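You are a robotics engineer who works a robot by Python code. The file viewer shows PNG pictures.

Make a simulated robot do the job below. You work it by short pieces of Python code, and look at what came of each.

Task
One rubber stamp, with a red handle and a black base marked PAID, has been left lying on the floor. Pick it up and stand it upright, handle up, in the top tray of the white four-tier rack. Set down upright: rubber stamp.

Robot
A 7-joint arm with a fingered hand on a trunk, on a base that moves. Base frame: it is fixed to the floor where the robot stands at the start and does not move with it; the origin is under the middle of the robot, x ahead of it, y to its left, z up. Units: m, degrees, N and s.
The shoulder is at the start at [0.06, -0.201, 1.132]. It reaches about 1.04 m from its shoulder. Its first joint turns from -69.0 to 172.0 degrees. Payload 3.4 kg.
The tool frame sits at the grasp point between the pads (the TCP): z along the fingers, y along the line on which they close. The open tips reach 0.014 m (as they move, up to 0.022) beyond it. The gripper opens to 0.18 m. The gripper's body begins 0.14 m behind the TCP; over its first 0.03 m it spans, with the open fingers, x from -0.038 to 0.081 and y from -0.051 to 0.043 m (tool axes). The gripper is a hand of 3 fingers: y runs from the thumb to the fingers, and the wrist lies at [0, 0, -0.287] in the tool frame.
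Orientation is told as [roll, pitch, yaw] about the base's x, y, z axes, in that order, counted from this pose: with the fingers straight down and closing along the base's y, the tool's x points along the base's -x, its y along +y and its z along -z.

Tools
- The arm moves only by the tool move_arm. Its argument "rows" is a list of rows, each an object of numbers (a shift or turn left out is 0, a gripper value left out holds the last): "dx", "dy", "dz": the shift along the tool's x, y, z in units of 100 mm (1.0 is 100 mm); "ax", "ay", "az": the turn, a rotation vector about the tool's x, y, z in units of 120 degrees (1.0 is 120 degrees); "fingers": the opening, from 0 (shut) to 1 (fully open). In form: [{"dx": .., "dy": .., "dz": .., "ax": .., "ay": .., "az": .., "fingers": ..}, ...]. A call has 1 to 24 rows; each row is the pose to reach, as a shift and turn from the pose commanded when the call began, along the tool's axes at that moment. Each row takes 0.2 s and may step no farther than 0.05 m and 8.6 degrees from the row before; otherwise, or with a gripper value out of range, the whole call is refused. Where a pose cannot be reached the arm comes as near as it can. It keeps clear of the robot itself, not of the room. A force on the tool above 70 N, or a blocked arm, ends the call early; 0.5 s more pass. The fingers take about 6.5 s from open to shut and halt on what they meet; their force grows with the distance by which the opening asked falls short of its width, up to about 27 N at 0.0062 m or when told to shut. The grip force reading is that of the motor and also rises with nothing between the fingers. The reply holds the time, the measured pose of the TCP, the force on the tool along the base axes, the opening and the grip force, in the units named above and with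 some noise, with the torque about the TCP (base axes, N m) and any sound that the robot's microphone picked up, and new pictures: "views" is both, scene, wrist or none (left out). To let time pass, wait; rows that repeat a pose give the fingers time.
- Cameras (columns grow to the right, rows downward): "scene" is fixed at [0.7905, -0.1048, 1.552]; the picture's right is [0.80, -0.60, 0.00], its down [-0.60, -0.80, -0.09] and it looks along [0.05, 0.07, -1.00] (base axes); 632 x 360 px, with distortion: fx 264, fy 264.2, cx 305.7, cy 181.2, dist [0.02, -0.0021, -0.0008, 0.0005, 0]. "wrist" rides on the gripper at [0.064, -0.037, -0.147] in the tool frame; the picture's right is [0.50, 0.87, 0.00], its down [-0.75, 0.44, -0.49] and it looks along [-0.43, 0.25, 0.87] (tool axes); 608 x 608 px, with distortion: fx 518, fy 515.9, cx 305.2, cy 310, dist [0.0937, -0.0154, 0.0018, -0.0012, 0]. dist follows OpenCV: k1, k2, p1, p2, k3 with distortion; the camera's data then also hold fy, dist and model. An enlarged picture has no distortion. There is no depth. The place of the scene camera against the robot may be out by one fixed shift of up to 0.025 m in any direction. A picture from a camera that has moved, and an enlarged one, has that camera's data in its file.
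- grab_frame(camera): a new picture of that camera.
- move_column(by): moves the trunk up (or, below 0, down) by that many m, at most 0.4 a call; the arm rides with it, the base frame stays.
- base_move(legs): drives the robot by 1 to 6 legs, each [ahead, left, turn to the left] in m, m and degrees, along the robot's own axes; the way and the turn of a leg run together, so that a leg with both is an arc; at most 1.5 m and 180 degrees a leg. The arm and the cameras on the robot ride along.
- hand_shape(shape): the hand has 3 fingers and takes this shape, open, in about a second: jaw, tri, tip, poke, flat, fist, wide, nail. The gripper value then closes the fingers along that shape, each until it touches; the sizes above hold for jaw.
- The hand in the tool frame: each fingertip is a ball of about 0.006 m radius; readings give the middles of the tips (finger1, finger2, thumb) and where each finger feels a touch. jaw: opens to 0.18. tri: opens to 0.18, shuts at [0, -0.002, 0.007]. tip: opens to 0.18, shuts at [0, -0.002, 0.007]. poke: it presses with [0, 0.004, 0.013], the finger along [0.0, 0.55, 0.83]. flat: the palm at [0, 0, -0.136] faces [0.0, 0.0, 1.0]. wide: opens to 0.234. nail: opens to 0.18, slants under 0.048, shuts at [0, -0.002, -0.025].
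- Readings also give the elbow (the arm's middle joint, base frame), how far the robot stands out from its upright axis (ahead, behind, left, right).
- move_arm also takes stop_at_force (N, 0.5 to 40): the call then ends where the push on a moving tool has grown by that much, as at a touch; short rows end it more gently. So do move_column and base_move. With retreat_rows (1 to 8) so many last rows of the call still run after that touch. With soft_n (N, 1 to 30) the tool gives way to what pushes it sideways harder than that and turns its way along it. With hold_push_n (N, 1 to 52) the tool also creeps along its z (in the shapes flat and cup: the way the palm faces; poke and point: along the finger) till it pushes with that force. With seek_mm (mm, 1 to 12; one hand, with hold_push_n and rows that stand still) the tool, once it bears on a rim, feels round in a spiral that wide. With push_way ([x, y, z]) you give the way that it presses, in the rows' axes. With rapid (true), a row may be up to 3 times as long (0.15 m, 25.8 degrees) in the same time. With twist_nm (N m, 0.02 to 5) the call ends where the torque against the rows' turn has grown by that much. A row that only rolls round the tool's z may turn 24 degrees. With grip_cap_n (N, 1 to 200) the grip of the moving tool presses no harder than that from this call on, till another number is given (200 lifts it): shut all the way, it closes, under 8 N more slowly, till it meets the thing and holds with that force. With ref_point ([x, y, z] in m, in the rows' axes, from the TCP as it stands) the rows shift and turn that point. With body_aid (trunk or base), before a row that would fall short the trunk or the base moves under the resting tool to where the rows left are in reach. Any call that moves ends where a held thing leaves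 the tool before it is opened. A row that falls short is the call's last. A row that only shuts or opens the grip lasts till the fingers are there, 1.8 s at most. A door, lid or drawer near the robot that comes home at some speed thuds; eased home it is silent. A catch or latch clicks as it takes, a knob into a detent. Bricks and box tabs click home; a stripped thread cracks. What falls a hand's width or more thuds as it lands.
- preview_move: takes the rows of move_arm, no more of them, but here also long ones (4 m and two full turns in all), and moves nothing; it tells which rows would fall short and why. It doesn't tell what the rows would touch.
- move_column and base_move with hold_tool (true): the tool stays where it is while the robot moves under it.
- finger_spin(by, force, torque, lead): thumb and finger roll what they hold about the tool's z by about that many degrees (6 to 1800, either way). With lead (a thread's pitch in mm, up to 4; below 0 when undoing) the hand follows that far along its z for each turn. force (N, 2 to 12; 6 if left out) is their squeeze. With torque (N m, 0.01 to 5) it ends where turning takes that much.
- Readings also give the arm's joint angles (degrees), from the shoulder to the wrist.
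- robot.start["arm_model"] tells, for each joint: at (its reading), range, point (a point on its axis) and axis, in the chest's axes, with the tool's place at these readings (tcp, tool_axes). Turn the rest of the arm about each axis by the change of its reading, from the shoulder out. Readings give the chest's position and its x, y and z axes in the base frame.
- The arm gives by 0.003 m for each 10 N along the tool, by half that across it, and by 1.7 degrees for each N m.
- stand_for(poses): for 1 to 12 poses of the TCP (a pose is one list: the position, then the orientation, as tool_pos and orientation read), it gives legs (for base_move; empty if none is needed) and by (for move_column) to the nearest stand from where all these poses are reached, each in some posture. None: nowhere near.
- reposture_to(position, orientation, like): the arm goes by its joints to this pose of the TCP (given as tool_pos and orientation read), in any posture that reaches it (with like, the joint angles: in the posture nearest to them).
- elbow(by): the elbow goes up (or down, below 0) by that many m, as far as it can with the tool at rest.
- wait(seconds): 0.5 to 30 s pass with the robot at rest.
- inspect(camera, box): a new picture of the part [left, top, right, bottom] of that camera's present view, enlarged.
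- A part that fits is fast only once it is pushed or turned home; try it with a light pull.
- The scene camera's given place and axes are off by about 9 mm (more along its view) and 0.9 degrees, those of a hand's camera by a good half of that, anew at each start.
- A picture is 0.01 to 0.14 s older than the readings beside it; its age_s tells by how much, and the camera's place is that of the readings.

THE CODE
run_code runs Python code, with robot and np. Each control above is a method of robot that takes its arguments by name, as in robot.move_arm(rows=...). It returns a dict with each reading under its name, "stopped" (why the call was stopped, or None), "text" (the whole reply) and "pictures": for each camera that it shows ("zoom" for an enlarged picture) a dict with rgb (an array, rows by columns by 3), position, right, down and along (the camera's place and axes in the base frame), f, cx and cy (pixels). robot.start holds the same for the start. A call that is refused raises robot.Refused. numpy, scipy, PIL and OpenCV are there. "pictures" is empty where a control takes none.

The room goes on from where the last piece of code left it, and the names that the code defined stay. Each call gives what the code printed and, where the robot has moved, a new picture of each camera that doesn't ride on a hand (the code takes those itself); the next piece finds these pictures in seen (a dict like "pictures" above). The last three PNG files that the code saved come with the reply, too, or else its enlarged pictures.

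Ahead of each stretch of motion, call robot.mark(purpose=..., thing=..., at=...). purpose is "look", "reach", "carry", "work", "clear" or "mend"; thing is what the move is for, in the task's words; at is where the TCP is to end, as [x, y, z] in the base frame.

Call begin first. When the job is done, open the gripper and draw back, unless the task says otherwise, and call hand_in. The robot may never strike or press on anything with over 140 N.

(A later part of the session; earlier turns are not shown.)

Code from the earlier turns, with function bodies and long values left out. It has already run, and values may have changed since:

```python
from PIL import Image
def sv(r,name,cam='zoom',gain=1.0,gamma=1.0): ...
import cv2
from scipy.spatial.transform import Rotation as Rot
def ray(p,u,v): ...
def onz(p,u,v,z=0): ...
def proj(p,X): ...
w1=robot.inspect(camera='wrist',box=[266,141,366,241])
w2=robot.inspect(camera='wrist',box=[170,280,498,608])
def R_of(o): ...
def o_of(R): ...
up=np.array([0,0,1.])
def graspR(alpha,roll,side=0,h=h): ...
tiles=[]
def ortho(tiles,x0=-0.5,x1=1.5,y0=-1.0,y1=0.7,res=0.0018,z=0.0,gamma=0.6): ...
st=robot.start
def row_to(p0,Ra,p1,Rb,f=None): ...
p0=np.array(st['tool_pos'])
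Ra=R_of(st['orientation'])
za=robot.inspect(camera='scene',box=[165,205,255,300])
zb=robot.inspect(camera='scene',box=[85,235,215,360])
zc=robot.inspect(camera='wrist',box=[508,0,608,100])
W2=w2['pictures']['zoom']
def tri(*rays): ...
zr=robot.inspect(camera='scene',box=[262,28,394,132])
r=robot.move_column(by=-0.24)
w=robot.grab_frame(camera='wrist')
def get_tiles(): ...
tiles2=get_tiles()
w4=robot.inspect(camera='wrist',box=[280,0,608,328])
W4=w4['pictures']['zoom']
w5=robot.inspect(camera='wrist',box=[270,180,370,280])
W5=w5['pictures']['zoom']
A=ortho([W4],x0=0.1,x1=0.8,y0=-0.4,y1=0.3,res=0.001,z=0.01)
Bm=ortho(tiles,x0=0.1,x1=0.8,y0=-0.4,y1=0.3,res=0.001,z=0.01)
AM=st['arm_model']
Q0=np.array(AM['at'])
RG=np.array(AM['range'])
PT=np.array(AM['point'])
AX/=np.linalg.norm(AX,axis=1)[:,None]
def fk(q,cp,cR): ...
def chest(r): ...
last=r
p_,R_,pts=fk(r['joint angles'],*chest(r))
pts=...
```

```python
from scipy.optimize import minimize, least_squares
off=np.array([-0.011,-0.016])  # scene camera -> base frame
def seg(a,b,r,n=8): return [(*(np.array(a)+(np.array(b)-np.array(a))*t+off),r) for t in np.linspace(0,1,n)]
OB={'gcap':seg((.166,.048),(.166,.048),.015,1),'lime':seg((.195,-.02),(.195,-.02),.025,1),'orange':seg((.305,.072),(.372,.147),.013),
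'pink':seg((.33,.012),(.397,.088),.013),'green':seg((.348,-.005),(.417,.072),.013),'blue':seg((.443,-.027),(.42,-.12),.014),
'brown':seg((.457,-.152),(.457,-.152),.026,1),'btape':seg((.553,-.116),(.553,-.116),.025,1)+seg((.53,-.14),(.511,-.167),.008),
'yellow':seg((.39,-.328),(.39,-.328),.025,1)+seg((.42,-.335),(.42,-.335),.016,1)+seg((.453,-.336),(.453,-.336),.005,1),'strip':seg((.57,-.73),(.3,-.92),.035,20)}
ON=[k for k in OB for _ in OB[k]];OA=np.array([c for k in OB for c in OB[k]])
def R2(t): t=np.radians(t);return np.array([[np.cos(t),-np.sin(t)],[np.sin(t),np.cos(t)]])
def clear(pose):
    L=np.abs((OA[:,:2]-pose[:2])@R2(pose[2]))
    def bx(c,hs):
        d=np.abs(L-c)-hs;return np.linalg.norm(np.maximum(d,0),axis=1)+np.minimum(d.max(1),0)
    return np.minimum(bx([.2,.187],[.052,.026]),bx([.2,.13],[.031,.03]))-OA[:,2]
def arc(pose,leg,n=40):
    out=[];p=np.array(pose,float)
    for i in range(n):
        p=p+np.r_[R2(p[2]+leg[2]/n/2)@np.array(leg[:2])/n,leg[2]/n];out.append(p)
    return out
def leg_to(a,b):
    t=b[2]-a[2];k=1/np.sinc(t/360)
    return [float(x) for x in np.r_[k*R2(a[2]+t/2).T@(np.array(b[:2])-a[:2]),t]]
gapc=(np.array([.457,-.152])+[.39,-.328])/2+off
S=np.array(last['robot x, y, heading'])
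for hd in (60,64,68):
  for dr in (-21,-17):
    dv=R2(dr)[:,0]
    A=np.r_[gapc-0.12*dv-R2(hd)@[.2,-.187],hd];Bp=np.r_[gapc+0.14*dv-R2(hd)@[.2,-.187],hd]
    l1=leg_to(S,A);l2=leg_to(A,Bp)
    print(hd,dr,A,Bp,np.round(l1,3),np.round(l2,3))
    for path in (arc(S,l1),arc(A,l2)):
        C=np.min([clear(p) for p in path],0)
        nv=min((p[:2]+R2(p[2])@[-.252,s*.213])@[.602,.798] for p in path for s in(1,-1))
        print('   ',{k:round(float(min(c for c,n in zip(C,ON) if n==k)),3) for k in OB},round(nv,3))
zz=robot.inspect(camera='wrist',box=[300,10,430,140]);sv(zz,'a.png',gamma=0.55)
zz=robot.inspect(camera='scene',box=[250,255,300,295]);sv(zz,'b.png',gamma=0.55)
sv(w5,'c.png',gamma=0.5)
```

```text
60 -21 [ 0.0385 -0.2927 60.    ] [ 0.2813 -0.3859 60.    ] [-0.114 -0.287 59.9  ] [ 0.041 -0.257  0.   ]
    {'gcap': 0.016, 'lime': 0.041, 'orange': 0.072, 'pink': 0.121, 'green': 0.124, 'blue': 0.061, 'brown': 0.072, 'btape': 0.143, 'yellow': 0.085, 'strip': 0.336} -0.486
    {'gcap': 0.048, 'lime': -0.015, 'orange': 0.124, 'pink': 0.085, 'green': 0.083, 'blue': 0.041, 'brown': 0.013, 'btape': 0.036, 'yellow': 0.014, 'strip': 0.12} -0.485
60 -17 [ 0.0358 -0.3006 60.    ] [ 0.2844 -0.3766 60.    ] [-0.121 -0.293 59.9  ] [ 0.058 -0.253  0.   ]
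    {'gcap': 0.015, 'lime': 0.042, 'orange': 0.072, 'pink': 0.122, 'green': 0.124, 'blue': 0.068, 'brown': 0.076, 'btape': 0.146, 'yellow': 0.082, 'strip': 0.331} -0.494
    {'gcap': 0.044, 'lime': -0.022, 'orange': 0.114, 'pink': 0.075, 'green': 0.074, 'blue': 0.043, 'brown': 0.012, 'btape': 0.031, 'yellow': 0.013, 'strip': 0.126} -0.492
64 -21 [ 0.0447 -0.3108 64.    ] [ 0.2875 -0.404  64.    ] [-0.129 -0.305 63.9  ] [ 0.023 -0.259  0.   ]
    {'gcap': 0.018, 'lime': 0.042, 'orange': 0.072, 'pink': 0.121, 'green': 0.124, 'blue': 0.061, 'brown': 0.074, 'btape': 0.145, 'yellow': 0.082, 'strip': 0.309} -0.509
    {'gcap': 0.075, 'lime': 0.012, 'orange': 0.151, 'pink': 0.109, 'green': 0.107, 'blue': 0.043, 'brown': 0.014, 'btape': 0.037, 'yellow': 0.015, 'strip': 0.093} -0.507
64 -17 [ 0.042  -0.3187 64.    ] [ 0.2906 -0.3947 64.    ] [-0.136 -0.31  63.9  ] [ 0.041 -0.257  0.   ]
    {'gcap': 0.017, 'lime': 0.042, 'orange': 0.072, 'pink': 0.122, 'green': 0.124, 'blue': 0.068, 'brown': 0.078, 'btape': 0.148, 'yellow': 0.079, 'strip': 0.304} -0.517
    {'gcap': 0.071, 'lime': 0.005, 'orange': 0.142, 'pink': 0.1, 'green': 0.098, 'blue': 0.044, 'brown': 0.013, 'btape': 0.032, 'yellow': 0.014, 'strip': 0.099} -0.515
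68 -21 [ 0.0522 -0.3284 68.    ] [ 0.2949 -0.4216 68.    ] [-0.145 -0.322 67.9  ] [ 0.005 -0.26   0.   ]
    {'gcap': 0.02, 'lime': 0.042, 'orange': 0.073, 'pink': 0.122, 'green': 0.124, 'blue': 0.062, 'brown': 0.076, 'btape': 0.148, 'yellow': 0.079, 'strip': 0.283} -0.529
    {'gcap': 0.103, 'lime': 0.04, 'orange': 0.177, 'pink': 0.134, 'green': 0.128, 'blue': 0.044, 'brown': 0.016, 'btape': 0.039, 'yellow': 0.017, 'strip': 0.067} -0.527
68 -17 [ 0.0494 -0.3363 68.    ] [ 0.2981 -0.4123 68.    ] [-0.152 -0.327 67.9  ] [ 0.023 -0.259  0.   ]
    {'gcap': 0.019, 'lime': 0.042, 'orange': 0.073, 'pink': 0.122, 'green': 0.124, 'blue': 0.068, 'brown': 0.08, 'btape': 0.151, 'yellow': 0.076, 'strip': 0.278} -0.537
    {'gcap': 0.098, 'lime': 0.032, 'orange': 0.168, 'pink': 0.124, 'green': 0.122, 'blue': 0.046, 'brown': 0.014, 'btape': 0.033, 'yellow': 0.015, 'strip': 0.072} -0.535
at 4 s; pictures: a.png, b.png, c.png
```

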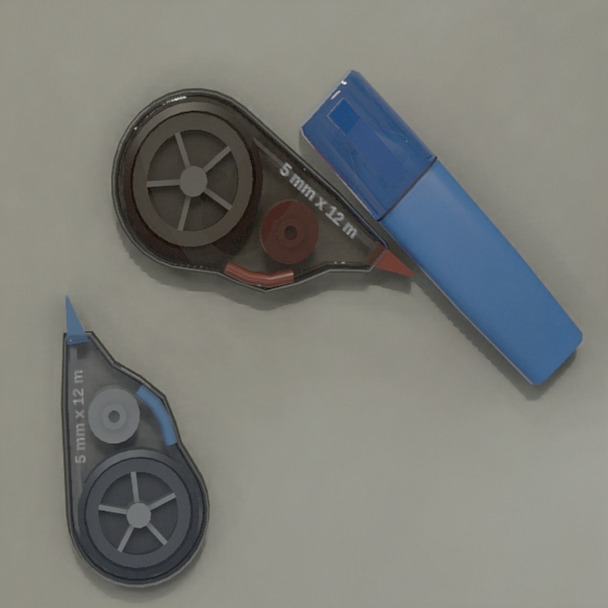

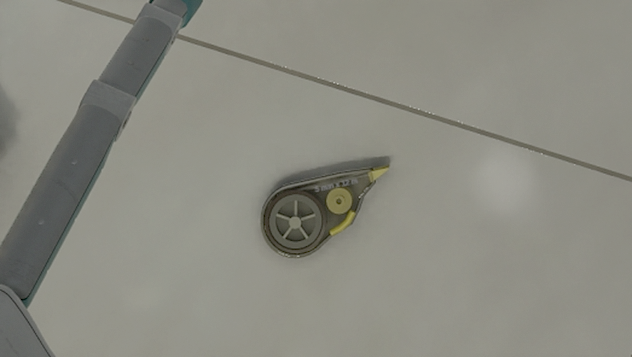

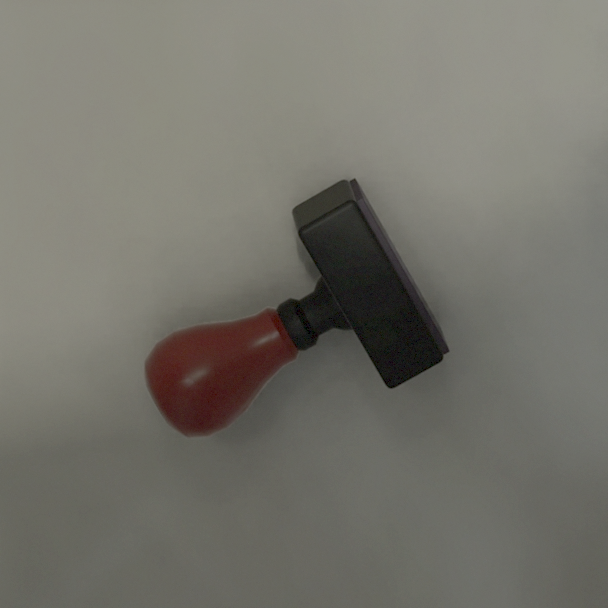

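```python
hd=65;dv=R2(-21)[:,0]
A=np.r_[gapc-0.15*dv-R2(hd)@[.2,-.187],hd];l1=leg_to(S,A)
def report(path):
    C=np.min([clear(p) for p in path],0)
    print({k:round(float(min(c for c,n in zip(C,ON) if n==k)),3) for k in OB})
report(arc(S,l1));print(A,l1)
robot.mark(purpose='reach',thing='rubber stamp',at=[0.745,-0.065,0.025])
last=robot.base_move(legs=[l1]);print(last['text'])
tiles3=get_tiles()
Image.fromarray(ortho(tiles3,x0=-0.3,x1=0.9,y0=-0.8,y1=0.3,res=0.0012,z=0.052,gamma=0.5)).save('a.png')
w=robot.grab_frame(camera='wrist'); sv(w,'b.png','wrist',gamma=0.6)
```

```text
{'gcap': 0.031, 'lime': 0.041, 'orange': 0.073, 'pink': 0.121, 'green': 0.124, 'blue': 0.082, 'brown': 0.102, 'btape': 0.175, 'yellow': 0.109, 'strip': 0.327}
[ 0.0185 -0.3045 65.    ] [-0.15211542672472717, -0.2835533402409673, 64.9]
clock: 7.0
tool_pos: [0.4255, 0.0571, 0.7339]
orientation: [0.0, 0.2, 64.6]
wrist_force: [0.9, -0.6, 0.0]
moment: [0.01, -0.05, 0.0]
grip_width: 0.1799
grasp_force: 0.0
shape: jaw
fingertips: [[0.0831, 0.048, 0.0071], [-0.0838, 0.0486, 0.0075], [0.0006, -0.0965, 0.0068]]
joint angles: [115.0, 56.3, -55.1, 124.5, -78.0, 115.6, 159.3]
elbow: [0.664, -0.1506, 0.8682]
trunk travel left (down, up): [0.0, 0.542]
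robot x, y, heading: [0.0271, -0.3078, 64.6]
stands out: [0.617, 0.288, 0.259, 0.592]
chest position: [0.1058, -0.1583, 0.8923]
chest axes: [[0.3539, 0.7492, -0.5599], [-0.9027, 0.4303, 0.0052], [0.2448, 0.5036, 0.8285]]
at 7 s; pictures: scene, a.png, b.png
```

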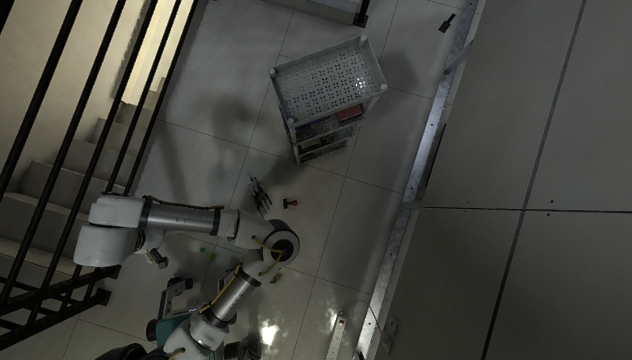

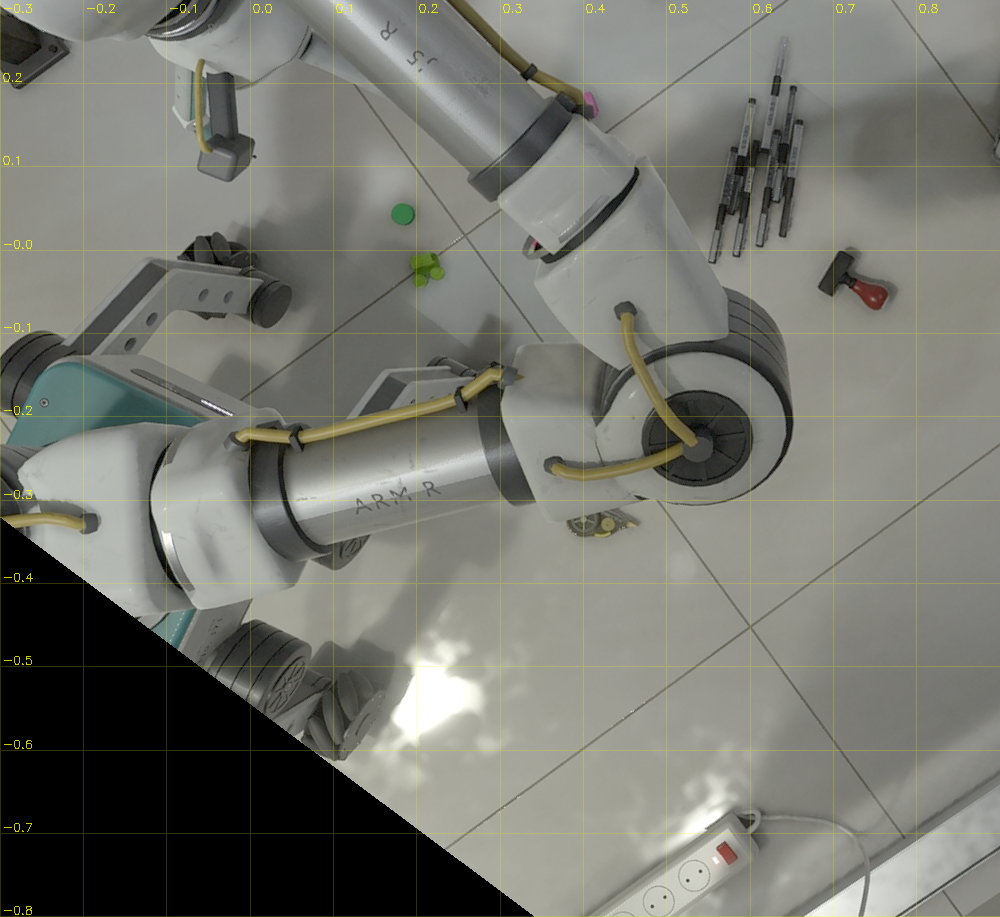

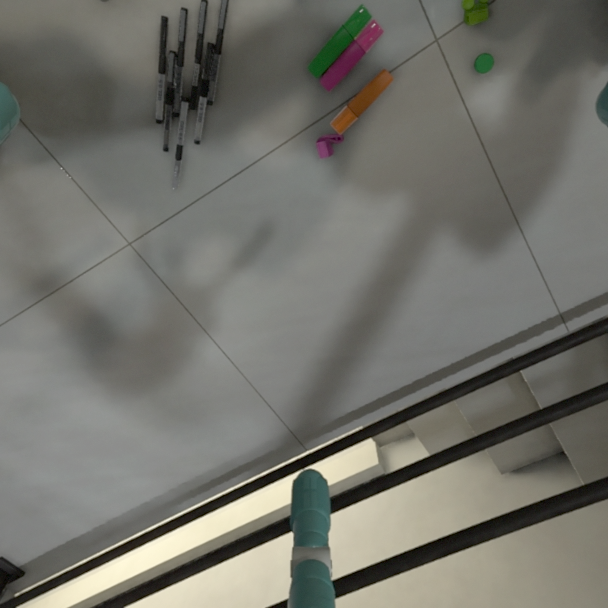

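```python
S=np.array(last['robot x, y, heading'])
best=None
for e in np.arange(-0.02,0.021,0.002):
    hd=69;Bp=np.r_[gapc+0.125*dv+e*R2(-21)[:,1]-R2(hd)@[.2,-.187],hd];l2=leg_to(S,Bp)
    c=np.min([clear(p) for p in arc(S,l2)])
    if best is None or c>best[0]:best=(c,e,Bp,l2)
print(best);report(arc(S,best[3]))
last=robot.base_move(legs=[best[3]]);print(last['text'])
tiles3=get_tiles()
Image.fromarray(ortho(tiles3,x0=-0.1,x1=1.3,y0=-0.9,y1=0.3,res=0.0014,z=0.01,gamma=0.5)).save('a.png')
w=robot.grab_frame(camera='wrist'); sv(w,'b.png','wrist',gamma=0.6)
```

```text
(np.float64(0.014633789597901563), np.float64(0.003999999999999979), array([ 0.2844, -0.4168, 69.    ]), [0.0012011418783589186, -0.27946694547025297, 4.400000000000006])
{'gcap': 0.098, 'lime': 0.039, 'orange': 0.18, 'pink': 0.138, 'green': 0.127, 'blue': 0.045, 'brown': 0.016, 'btape': 0.038, 'yellow': 0.015, 'strip': 0.075}
clock: 9.1
tool_pos: [0.6538, -0.0236, 0.7339]
orientation: [-0.1, 0.2, 69.2]
wrist_force: [-0.4, -0.3, -0.5]
moment: [-0.02, -0.02, -0.02]
grip_width: 0.1799
grasp_force: 0.0
shape: jaw
fingertips: [[0.0831, 0.048, 0.0071], [-0.0838, 0.0486, 0.0075], [0.0006, -0.0965, 0.0068]]
joint angles: [115.3, 55.8, -55.3, 124.4, -78.0, 115.7, 159.8]
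elbow: [0.9085, -0.207, 0.8655]
trunk travel left (down, up): [0.0, 0.542]
robot x, y, heading: [0.289, -0.4164, 69.3]
stands out: [0.617, 0.289, 0.269, 0.59]
chest position: [0.3537, -0.2624, 0.8922]
chest axes: [[0.2922, 0.7753, -0.56], [-0.9345, 0.3558, 0.005], [0.2032, 0.5219, 0.8285]]
at 9 s; pictures: scene, a.png, b.png
```

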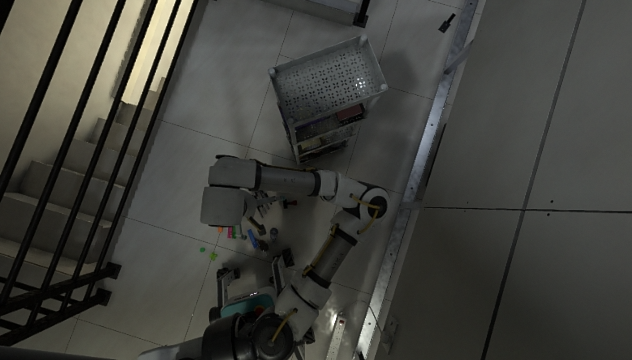

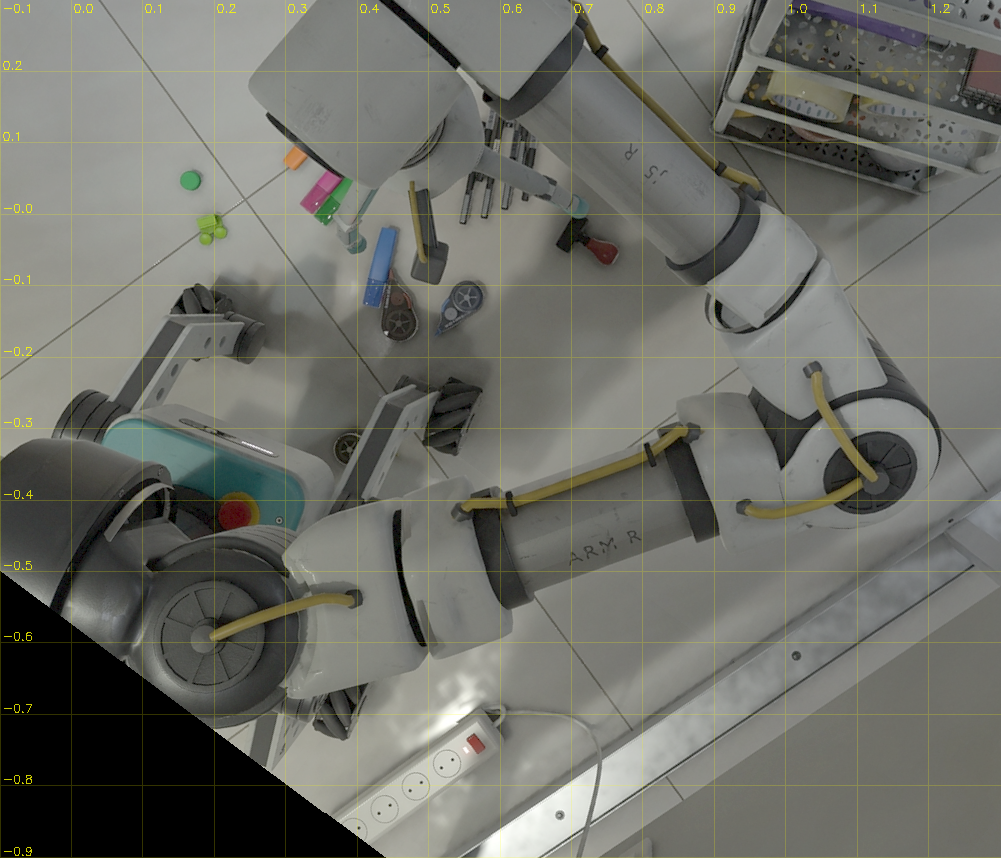

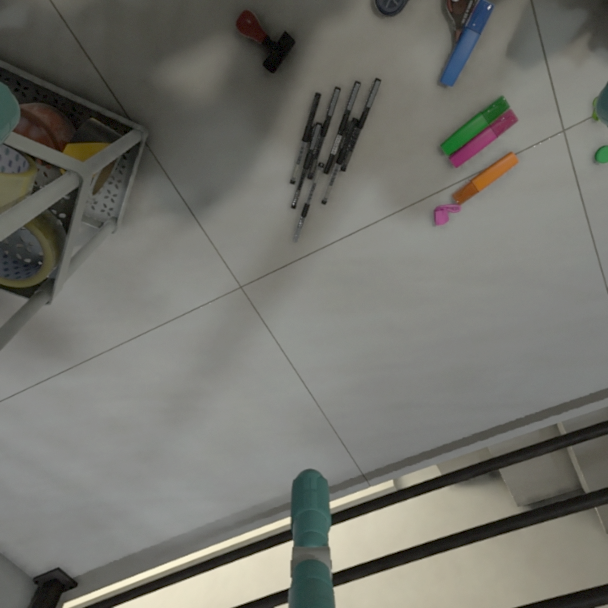

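```python
w6=robot.inspect(camera='wrist',box=[215,0,315,100]);W6=w6['pictures']['zoom'];sv(w6,'a.png',gamma=0.5)
ims=[ortho([p],x0=0.655,x1=0.785,y0=-0.11,y1=0.02,res=0.0003,z=0.015,gamma=0.5) for p in (w1['pictures']['zoom'],W5,W6)]
Image.fromarray(np.hstack(ims)).save('b.png')
# base thickness from the vertical edge in W5
b0=onz(W5,293,210,0);print(b0,tri(ray(W5,300,236),(b0,up)))
b0=onz(W5,347,179,0);print(b0,tri(ray(W5,355,201),(b0,up)))
def ik(p,R,q0,cp,cR,wq=0.0004):
    def f(q):
        a,b,_=fk(q,cp,cR)
        return np.r_[(a-p)*10,Rot.from_matrix(b@R.T).as_rotvec()*3,wq*(q-q0)]
    s=least_squares(f,np.clip(q0,RG[:,0]+.1,RG[:,1]-.1),bounds=(RG[:,0],RG[:,1]))
    return s.x,np.linalg.norm(s.fun[:6])
B=np.array([0.742,-0.065,0.016])
p0=np.array(last['tool_pos']);Ra=R_of(last['orientation']);cp,cR=chest(last)
for al in (20,25):
    Rg=graspR(al,180);pg=B-0.007*Rg[:,2];q=np.array(last['joint angles'])
    rv=Rot.from_matrix(Ra.T@Rg).as_rotvec()
    for t in np.linspace(0,1,9):
        q,e=ik(p0+(pg-p0)*t,Ra@Rot.from_rotvec(rv*t).as_matrix(),q,cp,cR);pts=fk(q,cp,cR)[2]
        print(np.round(q),round(e,4),pts[3],pts[5])
    print(o_of(Rg),robot.preview_move(rows=[row_to(p0,Ra,pg,Rg)])['text'])
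```

```text
[ 0.6877 -0.0662  0.    ] (array([ 0.6872, -0.0656,  0.0228]), [0.0007, 0.0007])
[ 0.6719 -0.0574  0.    ] (array([ 0.6714, -0.0569,  0.02  ]), [0.0008, 0.0008])
[115.  57. -56. 124. -78. 115. 158.] 0.0 [ 0.9124 -0.2133  0.8659] [ 0.6537 -0.0225  1.0212]
[104.  66. -59. 128. -87. 103. 152.] 0.0001 [ 0.9223 -0.2742  0.8376] [ 0.6763 -0.0335  0.932 ]
[ 94.  72. -64. 129. -96.  89. 147.] 0.0001 [ 0.923  -0.3217  0.8233] [ 0.6987 -0.0448  0.8423]
[  85.   75.  -70.  125. -104.   75.  142.] 0.0001 [ 0.9197 -0.347   0.8104] [ 0.7209 -0.0563  0.752 ]
[  77.   74.  -74.  116. -108.   62.  138.] 0.0001 [ 0.9145 -0.3537  0.7895] [ 0.743  -0.068   0.6612]
[  70.   70.  -78.  105. -109.   50.  131.] 0.0001 [ 0.9054 -0.3491  0.7577] [ 0.7648 -0.0798  0.5698]
[  64.   64.  -79.   90. -103.   39.  120.] 0.0002 [ 0.8881 -0.3395  0.7142] [ 0.7863 -0.0919  0.4779]
[ 55.  55. -75.  71. -90.  31.  99.] 0.0005 [ 0.8527 -0.3336  0.6551] [ 0.8076 -0.1041  0.3855]
[ 47.  40. -64.  44. -73.  33.  69.] 0.0007 [ 0.7826 -0.3211  0.5817] [ 0.8285 -0.1165  0.2926]
[20.      0.     59.3311] every row is in reach
fingertips at the last pose, as now bent (base frame): [[0.661, -0.112, 0.033], [0.746, 0.031, 0.033], [0.82, -0.109, -0.017]]
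[115.  57. -56. 124. -78. 115. 158.] 0.0 [ 0.9124 -0.2133  0.8659] [ 0.6537 -0.0225  1.0212]
[104.  67. -59. 129. -87. 102. 152.] 0.0001 [ 0.9228 -0.2783  0.8382] [ 0.6792 -0.0349  0.9319]
[ 94.  73. -64. 129. -95.  87. 146.] 0.0001 [ 0.9233 -0.3291  0.8259] [ 0.7044 -0.0477  0.8416]
[  84.   76.  -70.  124. -102.   73.  140.] 0.0001 [ 0.9199 -0.3557  0.815 ] [ 0.7294 -0.0607  0.7506]
[  76.   75.  -74.  116. -106.   59.  134.] 0.0001 [ 0.9149 -0.3622  0.7948] [ 0.7541 -0.0739  0.6587]
[  69.   71.  -78.  103. -104.   46.  126.] 0.0002 [ 0.9061 -0.3571  0.7618] [ 0.7784 -0.0874  0.5659]
[ 61.  65. -78.  88. -95.  35. 111.] 0.0003 [ 0.8875 -0.3489  0.7145] [ 0.8024 -0.101   0.4723]
[ 51.  54. -71.  68. -79.  31.  86.] 0.0005 [ 0.8464 -0.3474  0.6479] [ 0.8259 -0.1147  0.3779]
[ 45.  38. -60.  39. -64.  37.  56.] 0.0007 [ 0.7707 -0.3228  0.5726] [ 0.8489 -0.1286  0.2828]
[25.      0.     59.3311] every row is in reach
fingertips at the last pose, as now bent (base frame): [[0.662, -0.113, 0.036], [0.747, 0.03, 0.037], [0.817, -0.108, -0.025]]
at 9 s; pictures: scene, a.png, b.png
```

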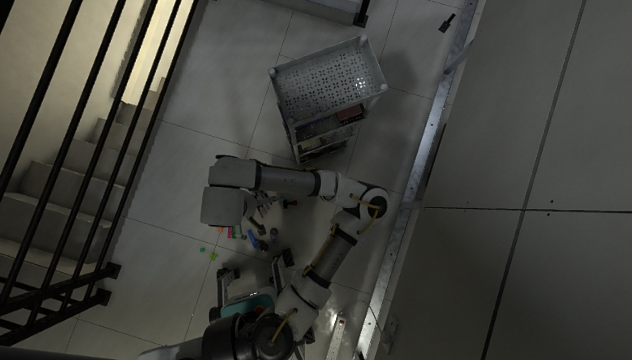

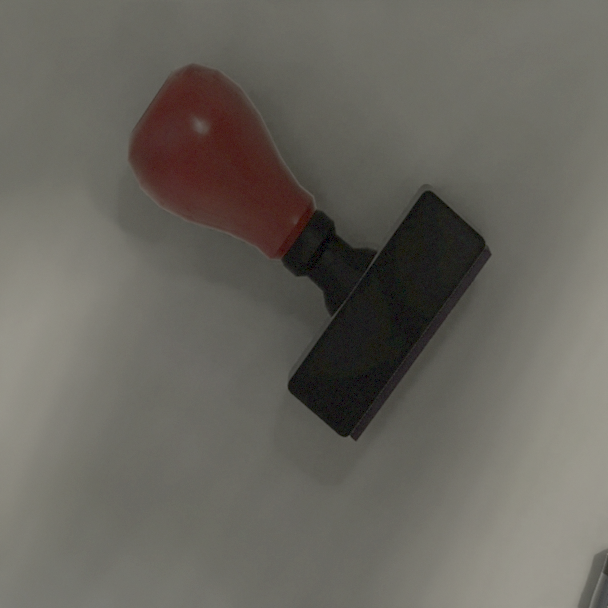

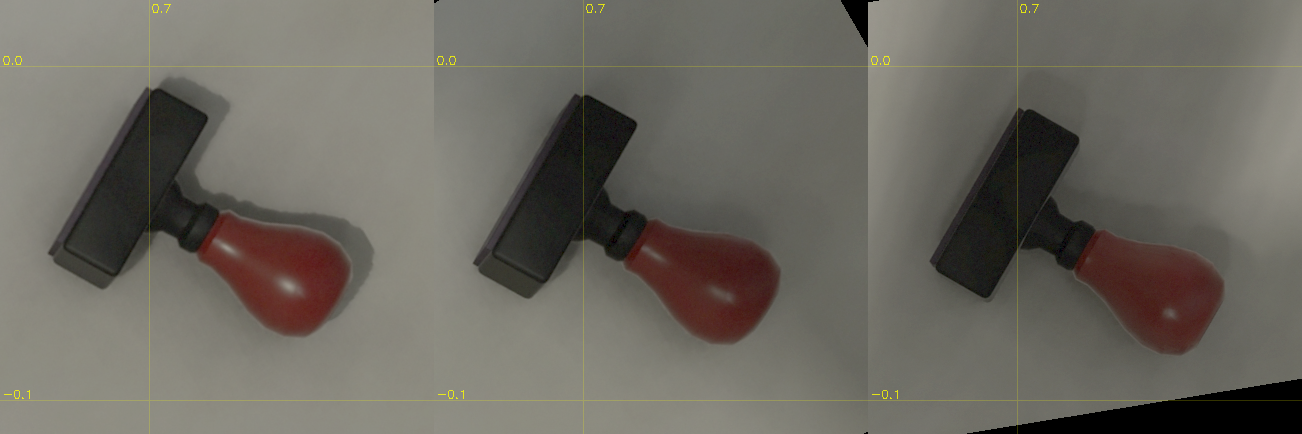

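```python
def cur(): return np.array(last['tool_pos']),R_of(last['orientation'])
def ease(n,a=0.25):
    v=np.minimum(1,np.minimum((np.arange(n)+.5)/(n*a),(n-np.arange(n)-.5)/(n*a)));return np.cumsum(v)/v.sum()
def line_rows(p1,Rb,n,f=None):
    p0,Ra=cur();rv=Rot.from_matrix(Ra.T@Rb).as_rotvec()
    return [row_to(p0,Ra,p0+(np.array(p1)-p0)*t,Ra@Rot.from_rotvec(rv*t).as_matrix(),f) for t in ease(n)]
h=np.array([np.cos(np.radians(-30.5)),np.sin(np.radians(-30.5)),0])
Rg=graspR(22,180,h=h)
C=np.array([0.7415,-0.068,0.017])
pre=C-0.007*Rg[:,2]-0.05*Rg[:,2]
rows=line_rows(pre,Rg,24,0.29)
print(robot.preview_move(rows=rows)['text'])
robot.mark(purpose='reach',thing='rubber stamp',at=[float(x) for x in pre])
last=robot.move_arm(rows=rows,views='wrist');print(last['text']);print(pre,o_of(Rg))
W7=last['pictures']['wrist'];sv(last,'a.png','wrist',gamma=0.55)
w8=robot.inspect(camera='wrist',box=[150,150,470,470]);W8=w8['pictures']['zoom'];sv(w8,'b.png',gamma=0.5)
```

```text
every row is in reach
fingertips at the last pose, as now bent (base frame): [[0.677, -0.125, 0.081], [0.761, 0.018, 0.082], [0.834, -0.121, 0.027]]
clock: 15.1
tool_pos: [0.7596, -0.0773, 0.0708]
orientation: [22.2, -0.3, 59.5]
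wrist_force: [0.5, 0.0, 0.3]
moment: [-0.01, -0.01, -0.02]
grip_width: 0.0511
grasp_force: 0.0
shape: jaw
fingertips: [[0.0287, 0.016, 0.0076], [-0.0278, 0.0155, 0.0082], [0.0003, -0.033, 0.0077]]
joint angles: [49.5, 50.8, -73.0, 57.6, -65.3, 29.6, 71.2]
elbow: [0.8306, -0.3465, 0.6287]
joints allow a turn about the tool's z of: [210.0, -240.0]
trunk travel left (down, up): [0.0, 0.542]
robot x, y, heading: [0.2892, -0.4165, 69.3]
stands out: [0.594, 0.289, 0.269, 0.56]
chest position: [0.3544, -0.2628, 0.8932]
chest axes: [[0.2921, 0.7756, -0.5595], [-0.9345, 0.3559, 0.0054], [0.2033, 0.5213, 0.8288]]
[ 0.7599 -0.0788  0.0698] [22.   0.  59.5]
at 15 s; pictures: scene, a.png, b.png
```

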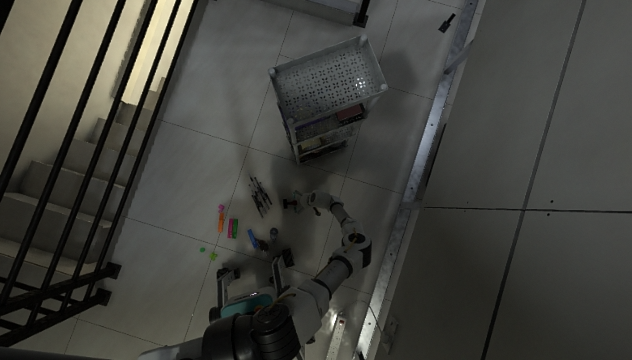

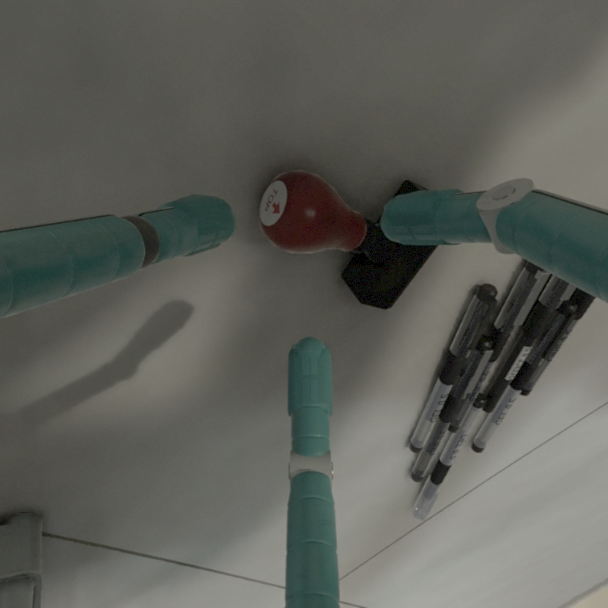

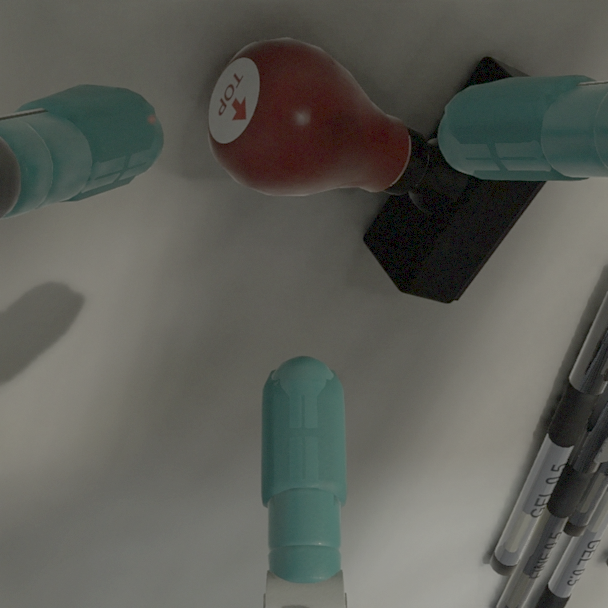

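```python
p0,Ra=cur()
def draw(P,name,pts=(),balls=(),lines=(),gamma=0.5):
    im=(255*(np.asarray(P['rgb'])/255.)**gamma).astype(np.uint8).copy()
    I=lambda X:tuple(int(round(c)) for c in proj(P,X))
    for X in pts: cv2.drawMarker(im,I(X),(255,255,0),cv2.MARKER_CROSS,10,1)
    for X,r_ in balls: cv2.circle(im,I(X),int(round(r_*P['f']/((X-P['position'])@P['along']))),(0,255,255),1)
    for a,b in lines: cv2.line(im,I(a),I(b),(255,255,0),1)
    Image.fromarray(im).save(name)
tips=[p0+Ra@np.array(t) for t in last['fingertips']]
for z in (0.0135,0.0158,0.018):
    print(z,'label',onz(W8,233,101,z),'bulb',onz(W8,287,117,z-0.0008),'collar',onz(W8,394,154,z-0.0025))
print('base floor corners',onz(W8,363,238,0.001),onz(W8,486,56,0.001), 'top corner',onz(W8,402,292,0.023),onz(W8,452,303,0.022))
print('tri label',tri(ray(W8,233,101),ray(W6,156,99)),tri(ray(W8,287,117),ray(W5,199,383),ray(W6,190,135)))
draw(W8,'a.png',pts=[C],balls=[(t,0.006) for t in tips]+[(onz(W8,287,117,0.015),0.015)])
Image.fromarray(np.hstack([ortho([p],x0=0.655,x1=0.785,y0=-0.11,y1=0.02,res=0.00025,z=0.015,gamma=0.5) for p in (W6,W8)])).save('b.png')
```

```text
0.0135 label [ 0.7554 -0.0743  0.0135] bulb [ 0.7431 -0.068   0.0127] collar [ 0.7157 -0.0527  0.011 ]
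0.0158 label [ 0.7561 -0.0756  0.0158] bulb [ 0.7439 -0.0695  0.015 ] collar [ 0.7168 -0.0543  0.0133]
0.018 label [ 0.7567 -0.0769  0.018 ] bulb [ 0.7447 -0.0708  0.0172] collar [ 0.7179 -0.0558  0.0155]
base floor corners [ 0.7171 -0.0212  0.001 ] [ 0.6891 -0.0692  0.001 ] top corner [ 0.7155 -0.0199  0.023 ] [ 0.7001 -0.0116  0.022 ]
tri label (array([ 0.7564, -0.0776,  0.0186]), [0.0005, 0.0005]) (array([ 0.7447, -0.0691,  0.0152]), [0.0008, 0.0038, 0.0039])
at 15 s; pictures: a.png, b.png
```

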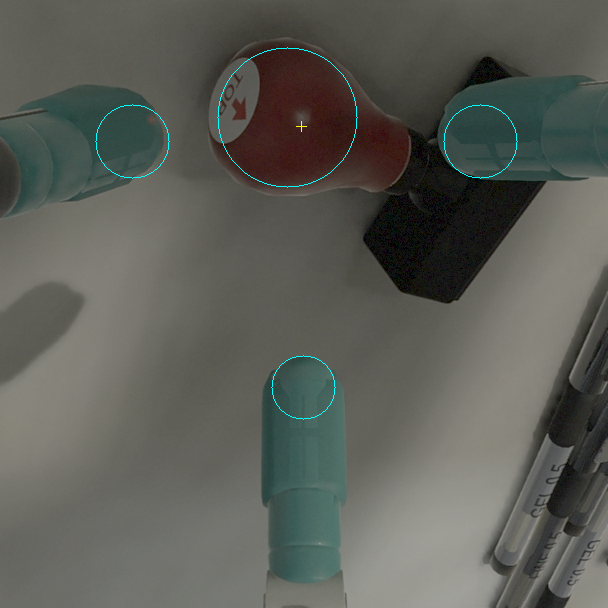

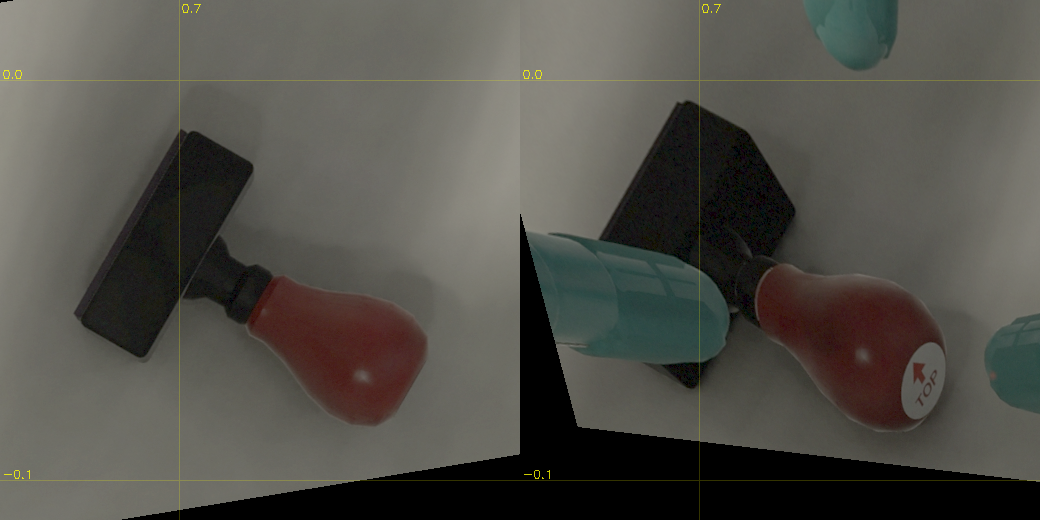

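```python
Rg=graspR(20,180,h=h)
C=np.array([0.7442,-0.0697,0.0163]);pg=C-0.0077*Rg[:,2]
robot.mark(purpose='reach',thing='rubber stamp',at=[float(x) for x in pg])
last=robot.move_arm(rows=line_rows(pg,Rg,10,0.24),stop_at_force=4,views='wrist');print(last['text']);print(pg)
p0,Ra=cur();tips=[p0+Ra@np.array(t) for t in last['fingertips']];print(np.array(tips))
w9=robot.inspect(camera='wrist',box=[180,130,480,430]);W9=w9['pictures']['zoom']
draw(W9,'a.png',pts=[C,[0.7566,-0.0766,0.0175]],balls=[(t,0.006) for t in tips]+[(C,0.0165)])
```

```text
clock: 17.8
tool_pos: [0.7471, -0.0715, 0.0239]
orientation: [20.1, 0.3, 59.6]
wrist_force: [0.2, -0.3, 0.7]
moment: [0.02, 0.0, -0.01]
grip_width: 0.0431
grasp_force: 0.0
shape: jaw
fingertips: [[0.024, 0.0141, 0.0077], [-0.0235, 0.0136, 0.0068], [-0.0006, -0.0281, 0.0069]]
touch: [-, -, [-0.002, -0.0299, 0.0135]]
joint angles: [50.1, 42.6, -73.6, 46.5, -65.2, 29.4, 68.3]
elbow: [0.7947, -0.3192, 0.5929]
joints allow a turn about the tool's z of: [110.0, -240.0]
trunk travel left (down, up): [0.0, 0.542]
robot x, y, heading: [0.2892, -0.4165, 69.2]
stands out: [0.594, 0.289, 0.269, 0.526]
chest position: [0.3542, -0.2627, 0.8933]
chest axes: [[0.2923, 0.7755, -0.5595], [-0.9345, 0.3559, 0.0051], [0.2031, 0.5214, 0.8288]]
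[ 0.7465 -0.071   0.0235]
[[ 0.7212 -0.0842  0.0216]
 [ 0.746  -0.0436  0.0221]
 [ 0.7681 -0.0832  0.0078]]
at 18 s; pictures: scene, a.png
```

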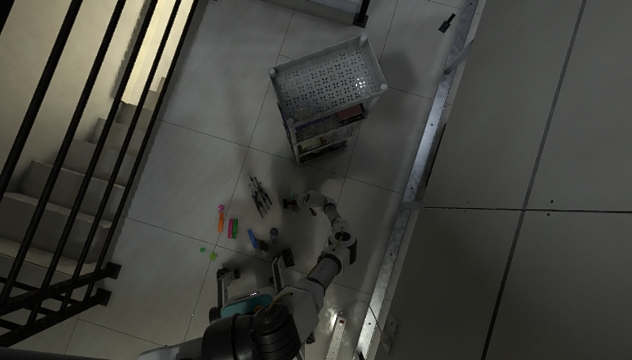

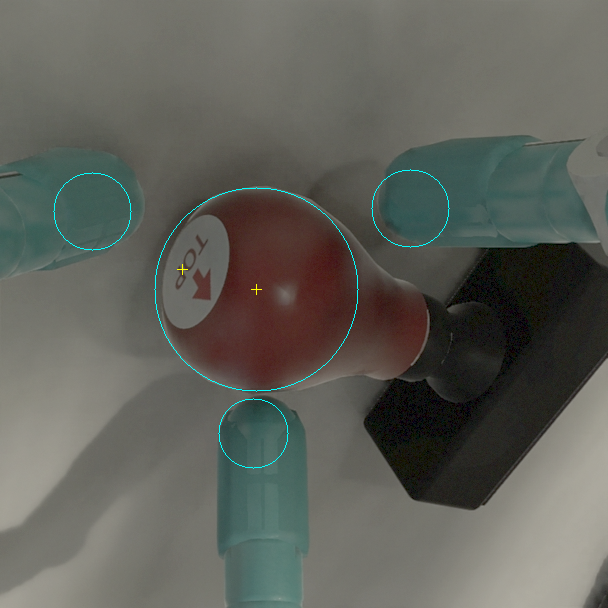

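```python
last=robot.move_arm(rows=[{'fingers':0.0}],grip_cap_n=12,views='wrist');print(last['text'])
p0,Ra=cur();tips=[p0+Ra@np.array(t) for t in last['fingertips']];print(np.array(tips))
w10=robot.inspect(camera='wrist',box=[190,110,530,450]);W10=w10['pictures']['zoom'];G0=(p0,Ra)
draw(W10,'a.png',gamma=0.45)
```

```text
clock: 19.4
tool_pos: [0.7472, -0.0718, 0.0239]
orientation: [20.1, 0.3, 59.6]
wrist_force: [0.1, 0.2, 0.0]
mean force: [-0.11, 0.03, 0.43]
moment: [-0.02, -0.02, 0.03]
grip_width: 0.0281
grasp_force: 8.3
shape: jaw
fingertips: [[0.0167, 0.0108, 0.0073], [-0.0184, 0.0104, 0.0066], [0.0002, -0.0171, 0.0061]]
touch: [[0.0143, 0.0076, 0.0069], [-0.0139, 0.0094, 0.0072], [0.0005, -0.0143, 0.0078]]
joint angles: [50.1, 42.6, -73.7, 46.5, -65.2, 29.4, 68.3]
elbow: [0.7958, -0.3172, 0.5944]
joints allow a turn about the tool's z of: [110.0, -240.0]
trunk travel left (down, up): [0.0, 0.542]
robot x, y, heading: [0.2892, -0.4165, 69.3]
stands out: [0.594, 0.289, 0.269, 0.526]
chest position: [0.3541, -0.2627, 0.8932]
chest axes: [[0.2923, 0.7755, -0.5596], [-0.9345, 0.3559, 0.005], [0.2031, 0.5215, 0.8287]]
[[ 0.7278 -0.0798  0.0208]
 [ 0.7461 -0.0499  0.0212]
 [ 0.7591 -0.0791  0.0123]]
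at 19 s; pictures: scene, a.png
```

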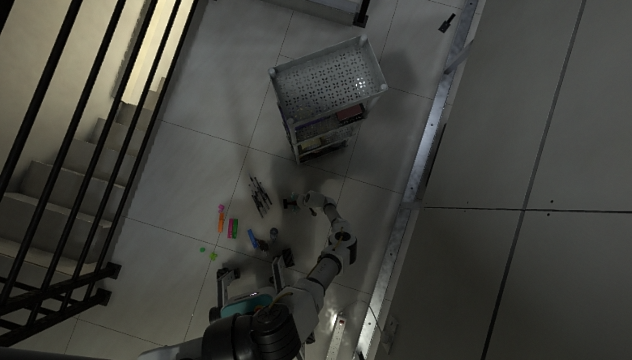

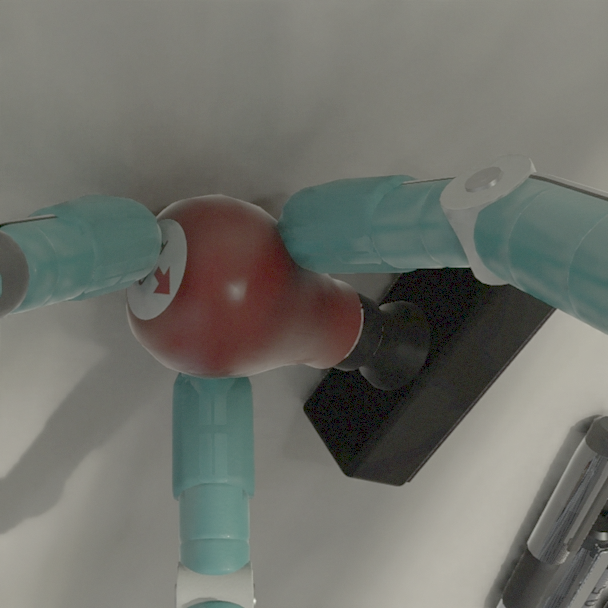

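```python
p0,Ra=cur()
robot.mark(purpose='carry',thing='rubber stamp',at=[1.055,0.145,0.83])
last=robot.move_arm(rows=line_rows(p0+[0,0,0.07],Ra,6),views='wrist');print(last['text'])
w11=robot.inspect(camera='wrist',box=[190,110,530,450]);W11=w11['pictures']['zoom'];G1=cur()
draw(W11,'a.png',gamma=0.45)
ax_w=h*np.cos(np.radians(4.3))+up*np.sin(np.radians(4.3))
ax_t=G0[1].T@ax_w;print('axis in tool',ax_t)
def placeR(az,ax_t):
    f=np.array([0,0,1.])-ax_t*ax_t[2];f/=np.linalg.norm(f)
    F=np.array([np.cos(np.radians(az)),np.sin(np.radians(az)),0])
    return np.column_stack([F,np.cross(up,F),up])@np.column_stack([f,np.cross(ax_t,f),ax_t]).T
from math import comb
def bez(P,t):
    n=len(P)-1;return sum(comb(n,i)*t**i*(1-t)**(n-i)*np.array(P[i]) for i in range(n+1))
RC=np.array([1.06,0.15])
def drack(X):
    l=np.abs((X[:2]-RC)@R2(-16))-[0.16,0.095];return np.linalg.norm(np.maximum(np.r_[l,X[2]-0.81],0))
p0,Ra=cur();cp,cR=chest(last)
Rp=placeR(50,ax_t);rv=Rot.from_matrix(Ra.T@Rp).as_rotvec();print(np.degrees(np.linalg.norm(rv)),o_of(Rp))
CP=[p0,[0.74,-0.03,0.5],[0.66,0.12,1.0],[0.78,0.14,1.0],[1.055,0.145,0.91]]
q=np.array(last['joint angles'])
for t in np.linspace(0,1,15):
    P=bez(CP,t);R=Ra@Rot.from_rotvec(rv*min(1,t*1.15)).as_matrix()
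    q,e=ik(P,R,q,cp,cR);pts=fk(q,cp,cR)[2]
    print(np.round(q),round(e,3),P,pts[3],'clear %.3f %.3f %.3f'%(drack(P-0.07*R@ax_t),drack(P-0.14*R[:,2]),drack(pts[5])))
```

```text
clock: 21.1
tool_pos: [0.747, -0.0716, 0.0945]
orientation: [20.1, 0.2, 59.4]
wrist_force: [0.0, 0.8, -0.7]
moment: [0.0, -0.01, -0.01]
grip_width: 0.0281
grasp_force: 8.1
shape: jaw
fingertips: [[0.0167, 0.0108, 0.0073], [-0.0184, 0.0104, 0.0066], [0.0002, -0.0171, 0.0061]]
touch: [[0.0142, 0.0086, 0.0064], [-0.0139, 0.0096, 0.0067], [-0.0002, -0.0133, 0.0073]]
joint angles: [55.0, 54.4, -79.8, 65.9, -74.8, 27.6, 86.3]
elbow: [0.8494, -0.3367, 0.6536]
joints allow a turn about the tool's z of: [220.0, -260.0]
trunk travel left (down, up): [0.0, 0.542]
robot x, y, heading: [0.2892, -0.4165, 69.3]
stands out: [0.594, 0.289, 0.269, 0.572]
chest position: [0.3543, -0.2626, 0.8932]
chest axes: [[0.2922, 0.7755, -0.5597], [-0.9345, 0.3559, 0.0053], [0.2033, 0.5215, 0.8287]]
axis in tool [ 0.0021 -0.9107 -0.4131]
112.21031585196802 [-65.6006   0.1222 140.0554]
[ 54.  54. -79.  64. -73.  28.  84.] 0.0 [ 0.747  -0.0716  0.0945] [ 0.8483 -0.3356  0.6495] clear 0.238 0.218 0.228
[  61.   67.  -76.   92. -106.   37.  117.] 0.001 [ 0.7432 -0.0567  0.2124] [ 0.893  -0.3555  0.7271] clear 0.237 0.214 0.224
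[  69.   74.  -71.  112. -117.   53.  130.] 0.0 [ 0.7371 -0.0372  0.3313] [ 0.9108 -0.367   0.7796] clear 0.235 0.211 0.226
[  79.   76.  -66.  126. -117.   71.  133.] 0.0 [ 0.731  -0.0147  0.4468] [ 0.9184 -0.3603  0.8077] clear 0.232 0.211 0.236
[  91.   72.  -60.  132. -112.   89.  132.] 0.0 [0.7266 0.0092 0.5554] [ 0.9229 -0.3251  0.8201] clear 0.226 0.214 0.251
[ 104.   65.  -57.  132. -107.  105.  129.] 0.0 [0.7257 0.0331 0.6541] [ 0.9221 -0.2685  0.8384] clear 0.218 0.216 0.289
[ 117.   58.  -56.  129. -104.  115.  123.] 0.0 [0.7298 0.056  0.7405] [ 0.9149 -0.2195  0.8738] clear 0.204 0.223 0.337
[ 134.   56.  -66.  124. -102.  115.  116.] 0.0 [0.7401 0.0771 0.8128] [ 0.9083 -0.2105  0.9401] clear 0.185 0.243 0.378
[ 143.   55.  -70.  121. -104.  115.  105.] 0.0 [0.7578 0.0956 0.8699] [ 0.9023 -0.214   0.9751] clear 0.159 0.261 0.403
[ 147.   56.  -70.  119. -109.  114.   93.] 0.0 [0.7838 0.1112 0.9113] [ 0.9028 -0.2263  0.986 ] clear 0.130 0.268 0.412
[ 148.   60.  -71.  119. -114.  109.   81.] 0.0 [0.8187 0.1236 0.9372] [ 0.9095 -0.252   0.9821] clear 0.103 0.261 0.401
[ 147.   67.  -72.  120. -119.  100.   69.] 0.0 [0.8631 0.1328 0.9483] [ 0.9188 -0.2908  0.9644] clear 0.077 0.240 0.373
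[ 145.   75.  -73.  120. -124.   87.   57.] 0.0 [0.9172 0.1391 0.946 ] [ 0.924  -0.3411  0.9378] clear 0.066 0.210 0.332
[ 142.   81.  -75.  114. -125.   76.   50.] 0.0 [0.9812 0.143  0.9324] [ 0.923  -0.3722  0.9205] clear 0.052 0.187 0.297
[ 139.   84.  -77.  105. -124.   65.   42.] 0.0 [1.055 0.145 0.91 ] [ 0.9208 -0.3911  0.9091] clear 0.030 0.160 0.265
at 21 s; pictures: scene, a.png
```

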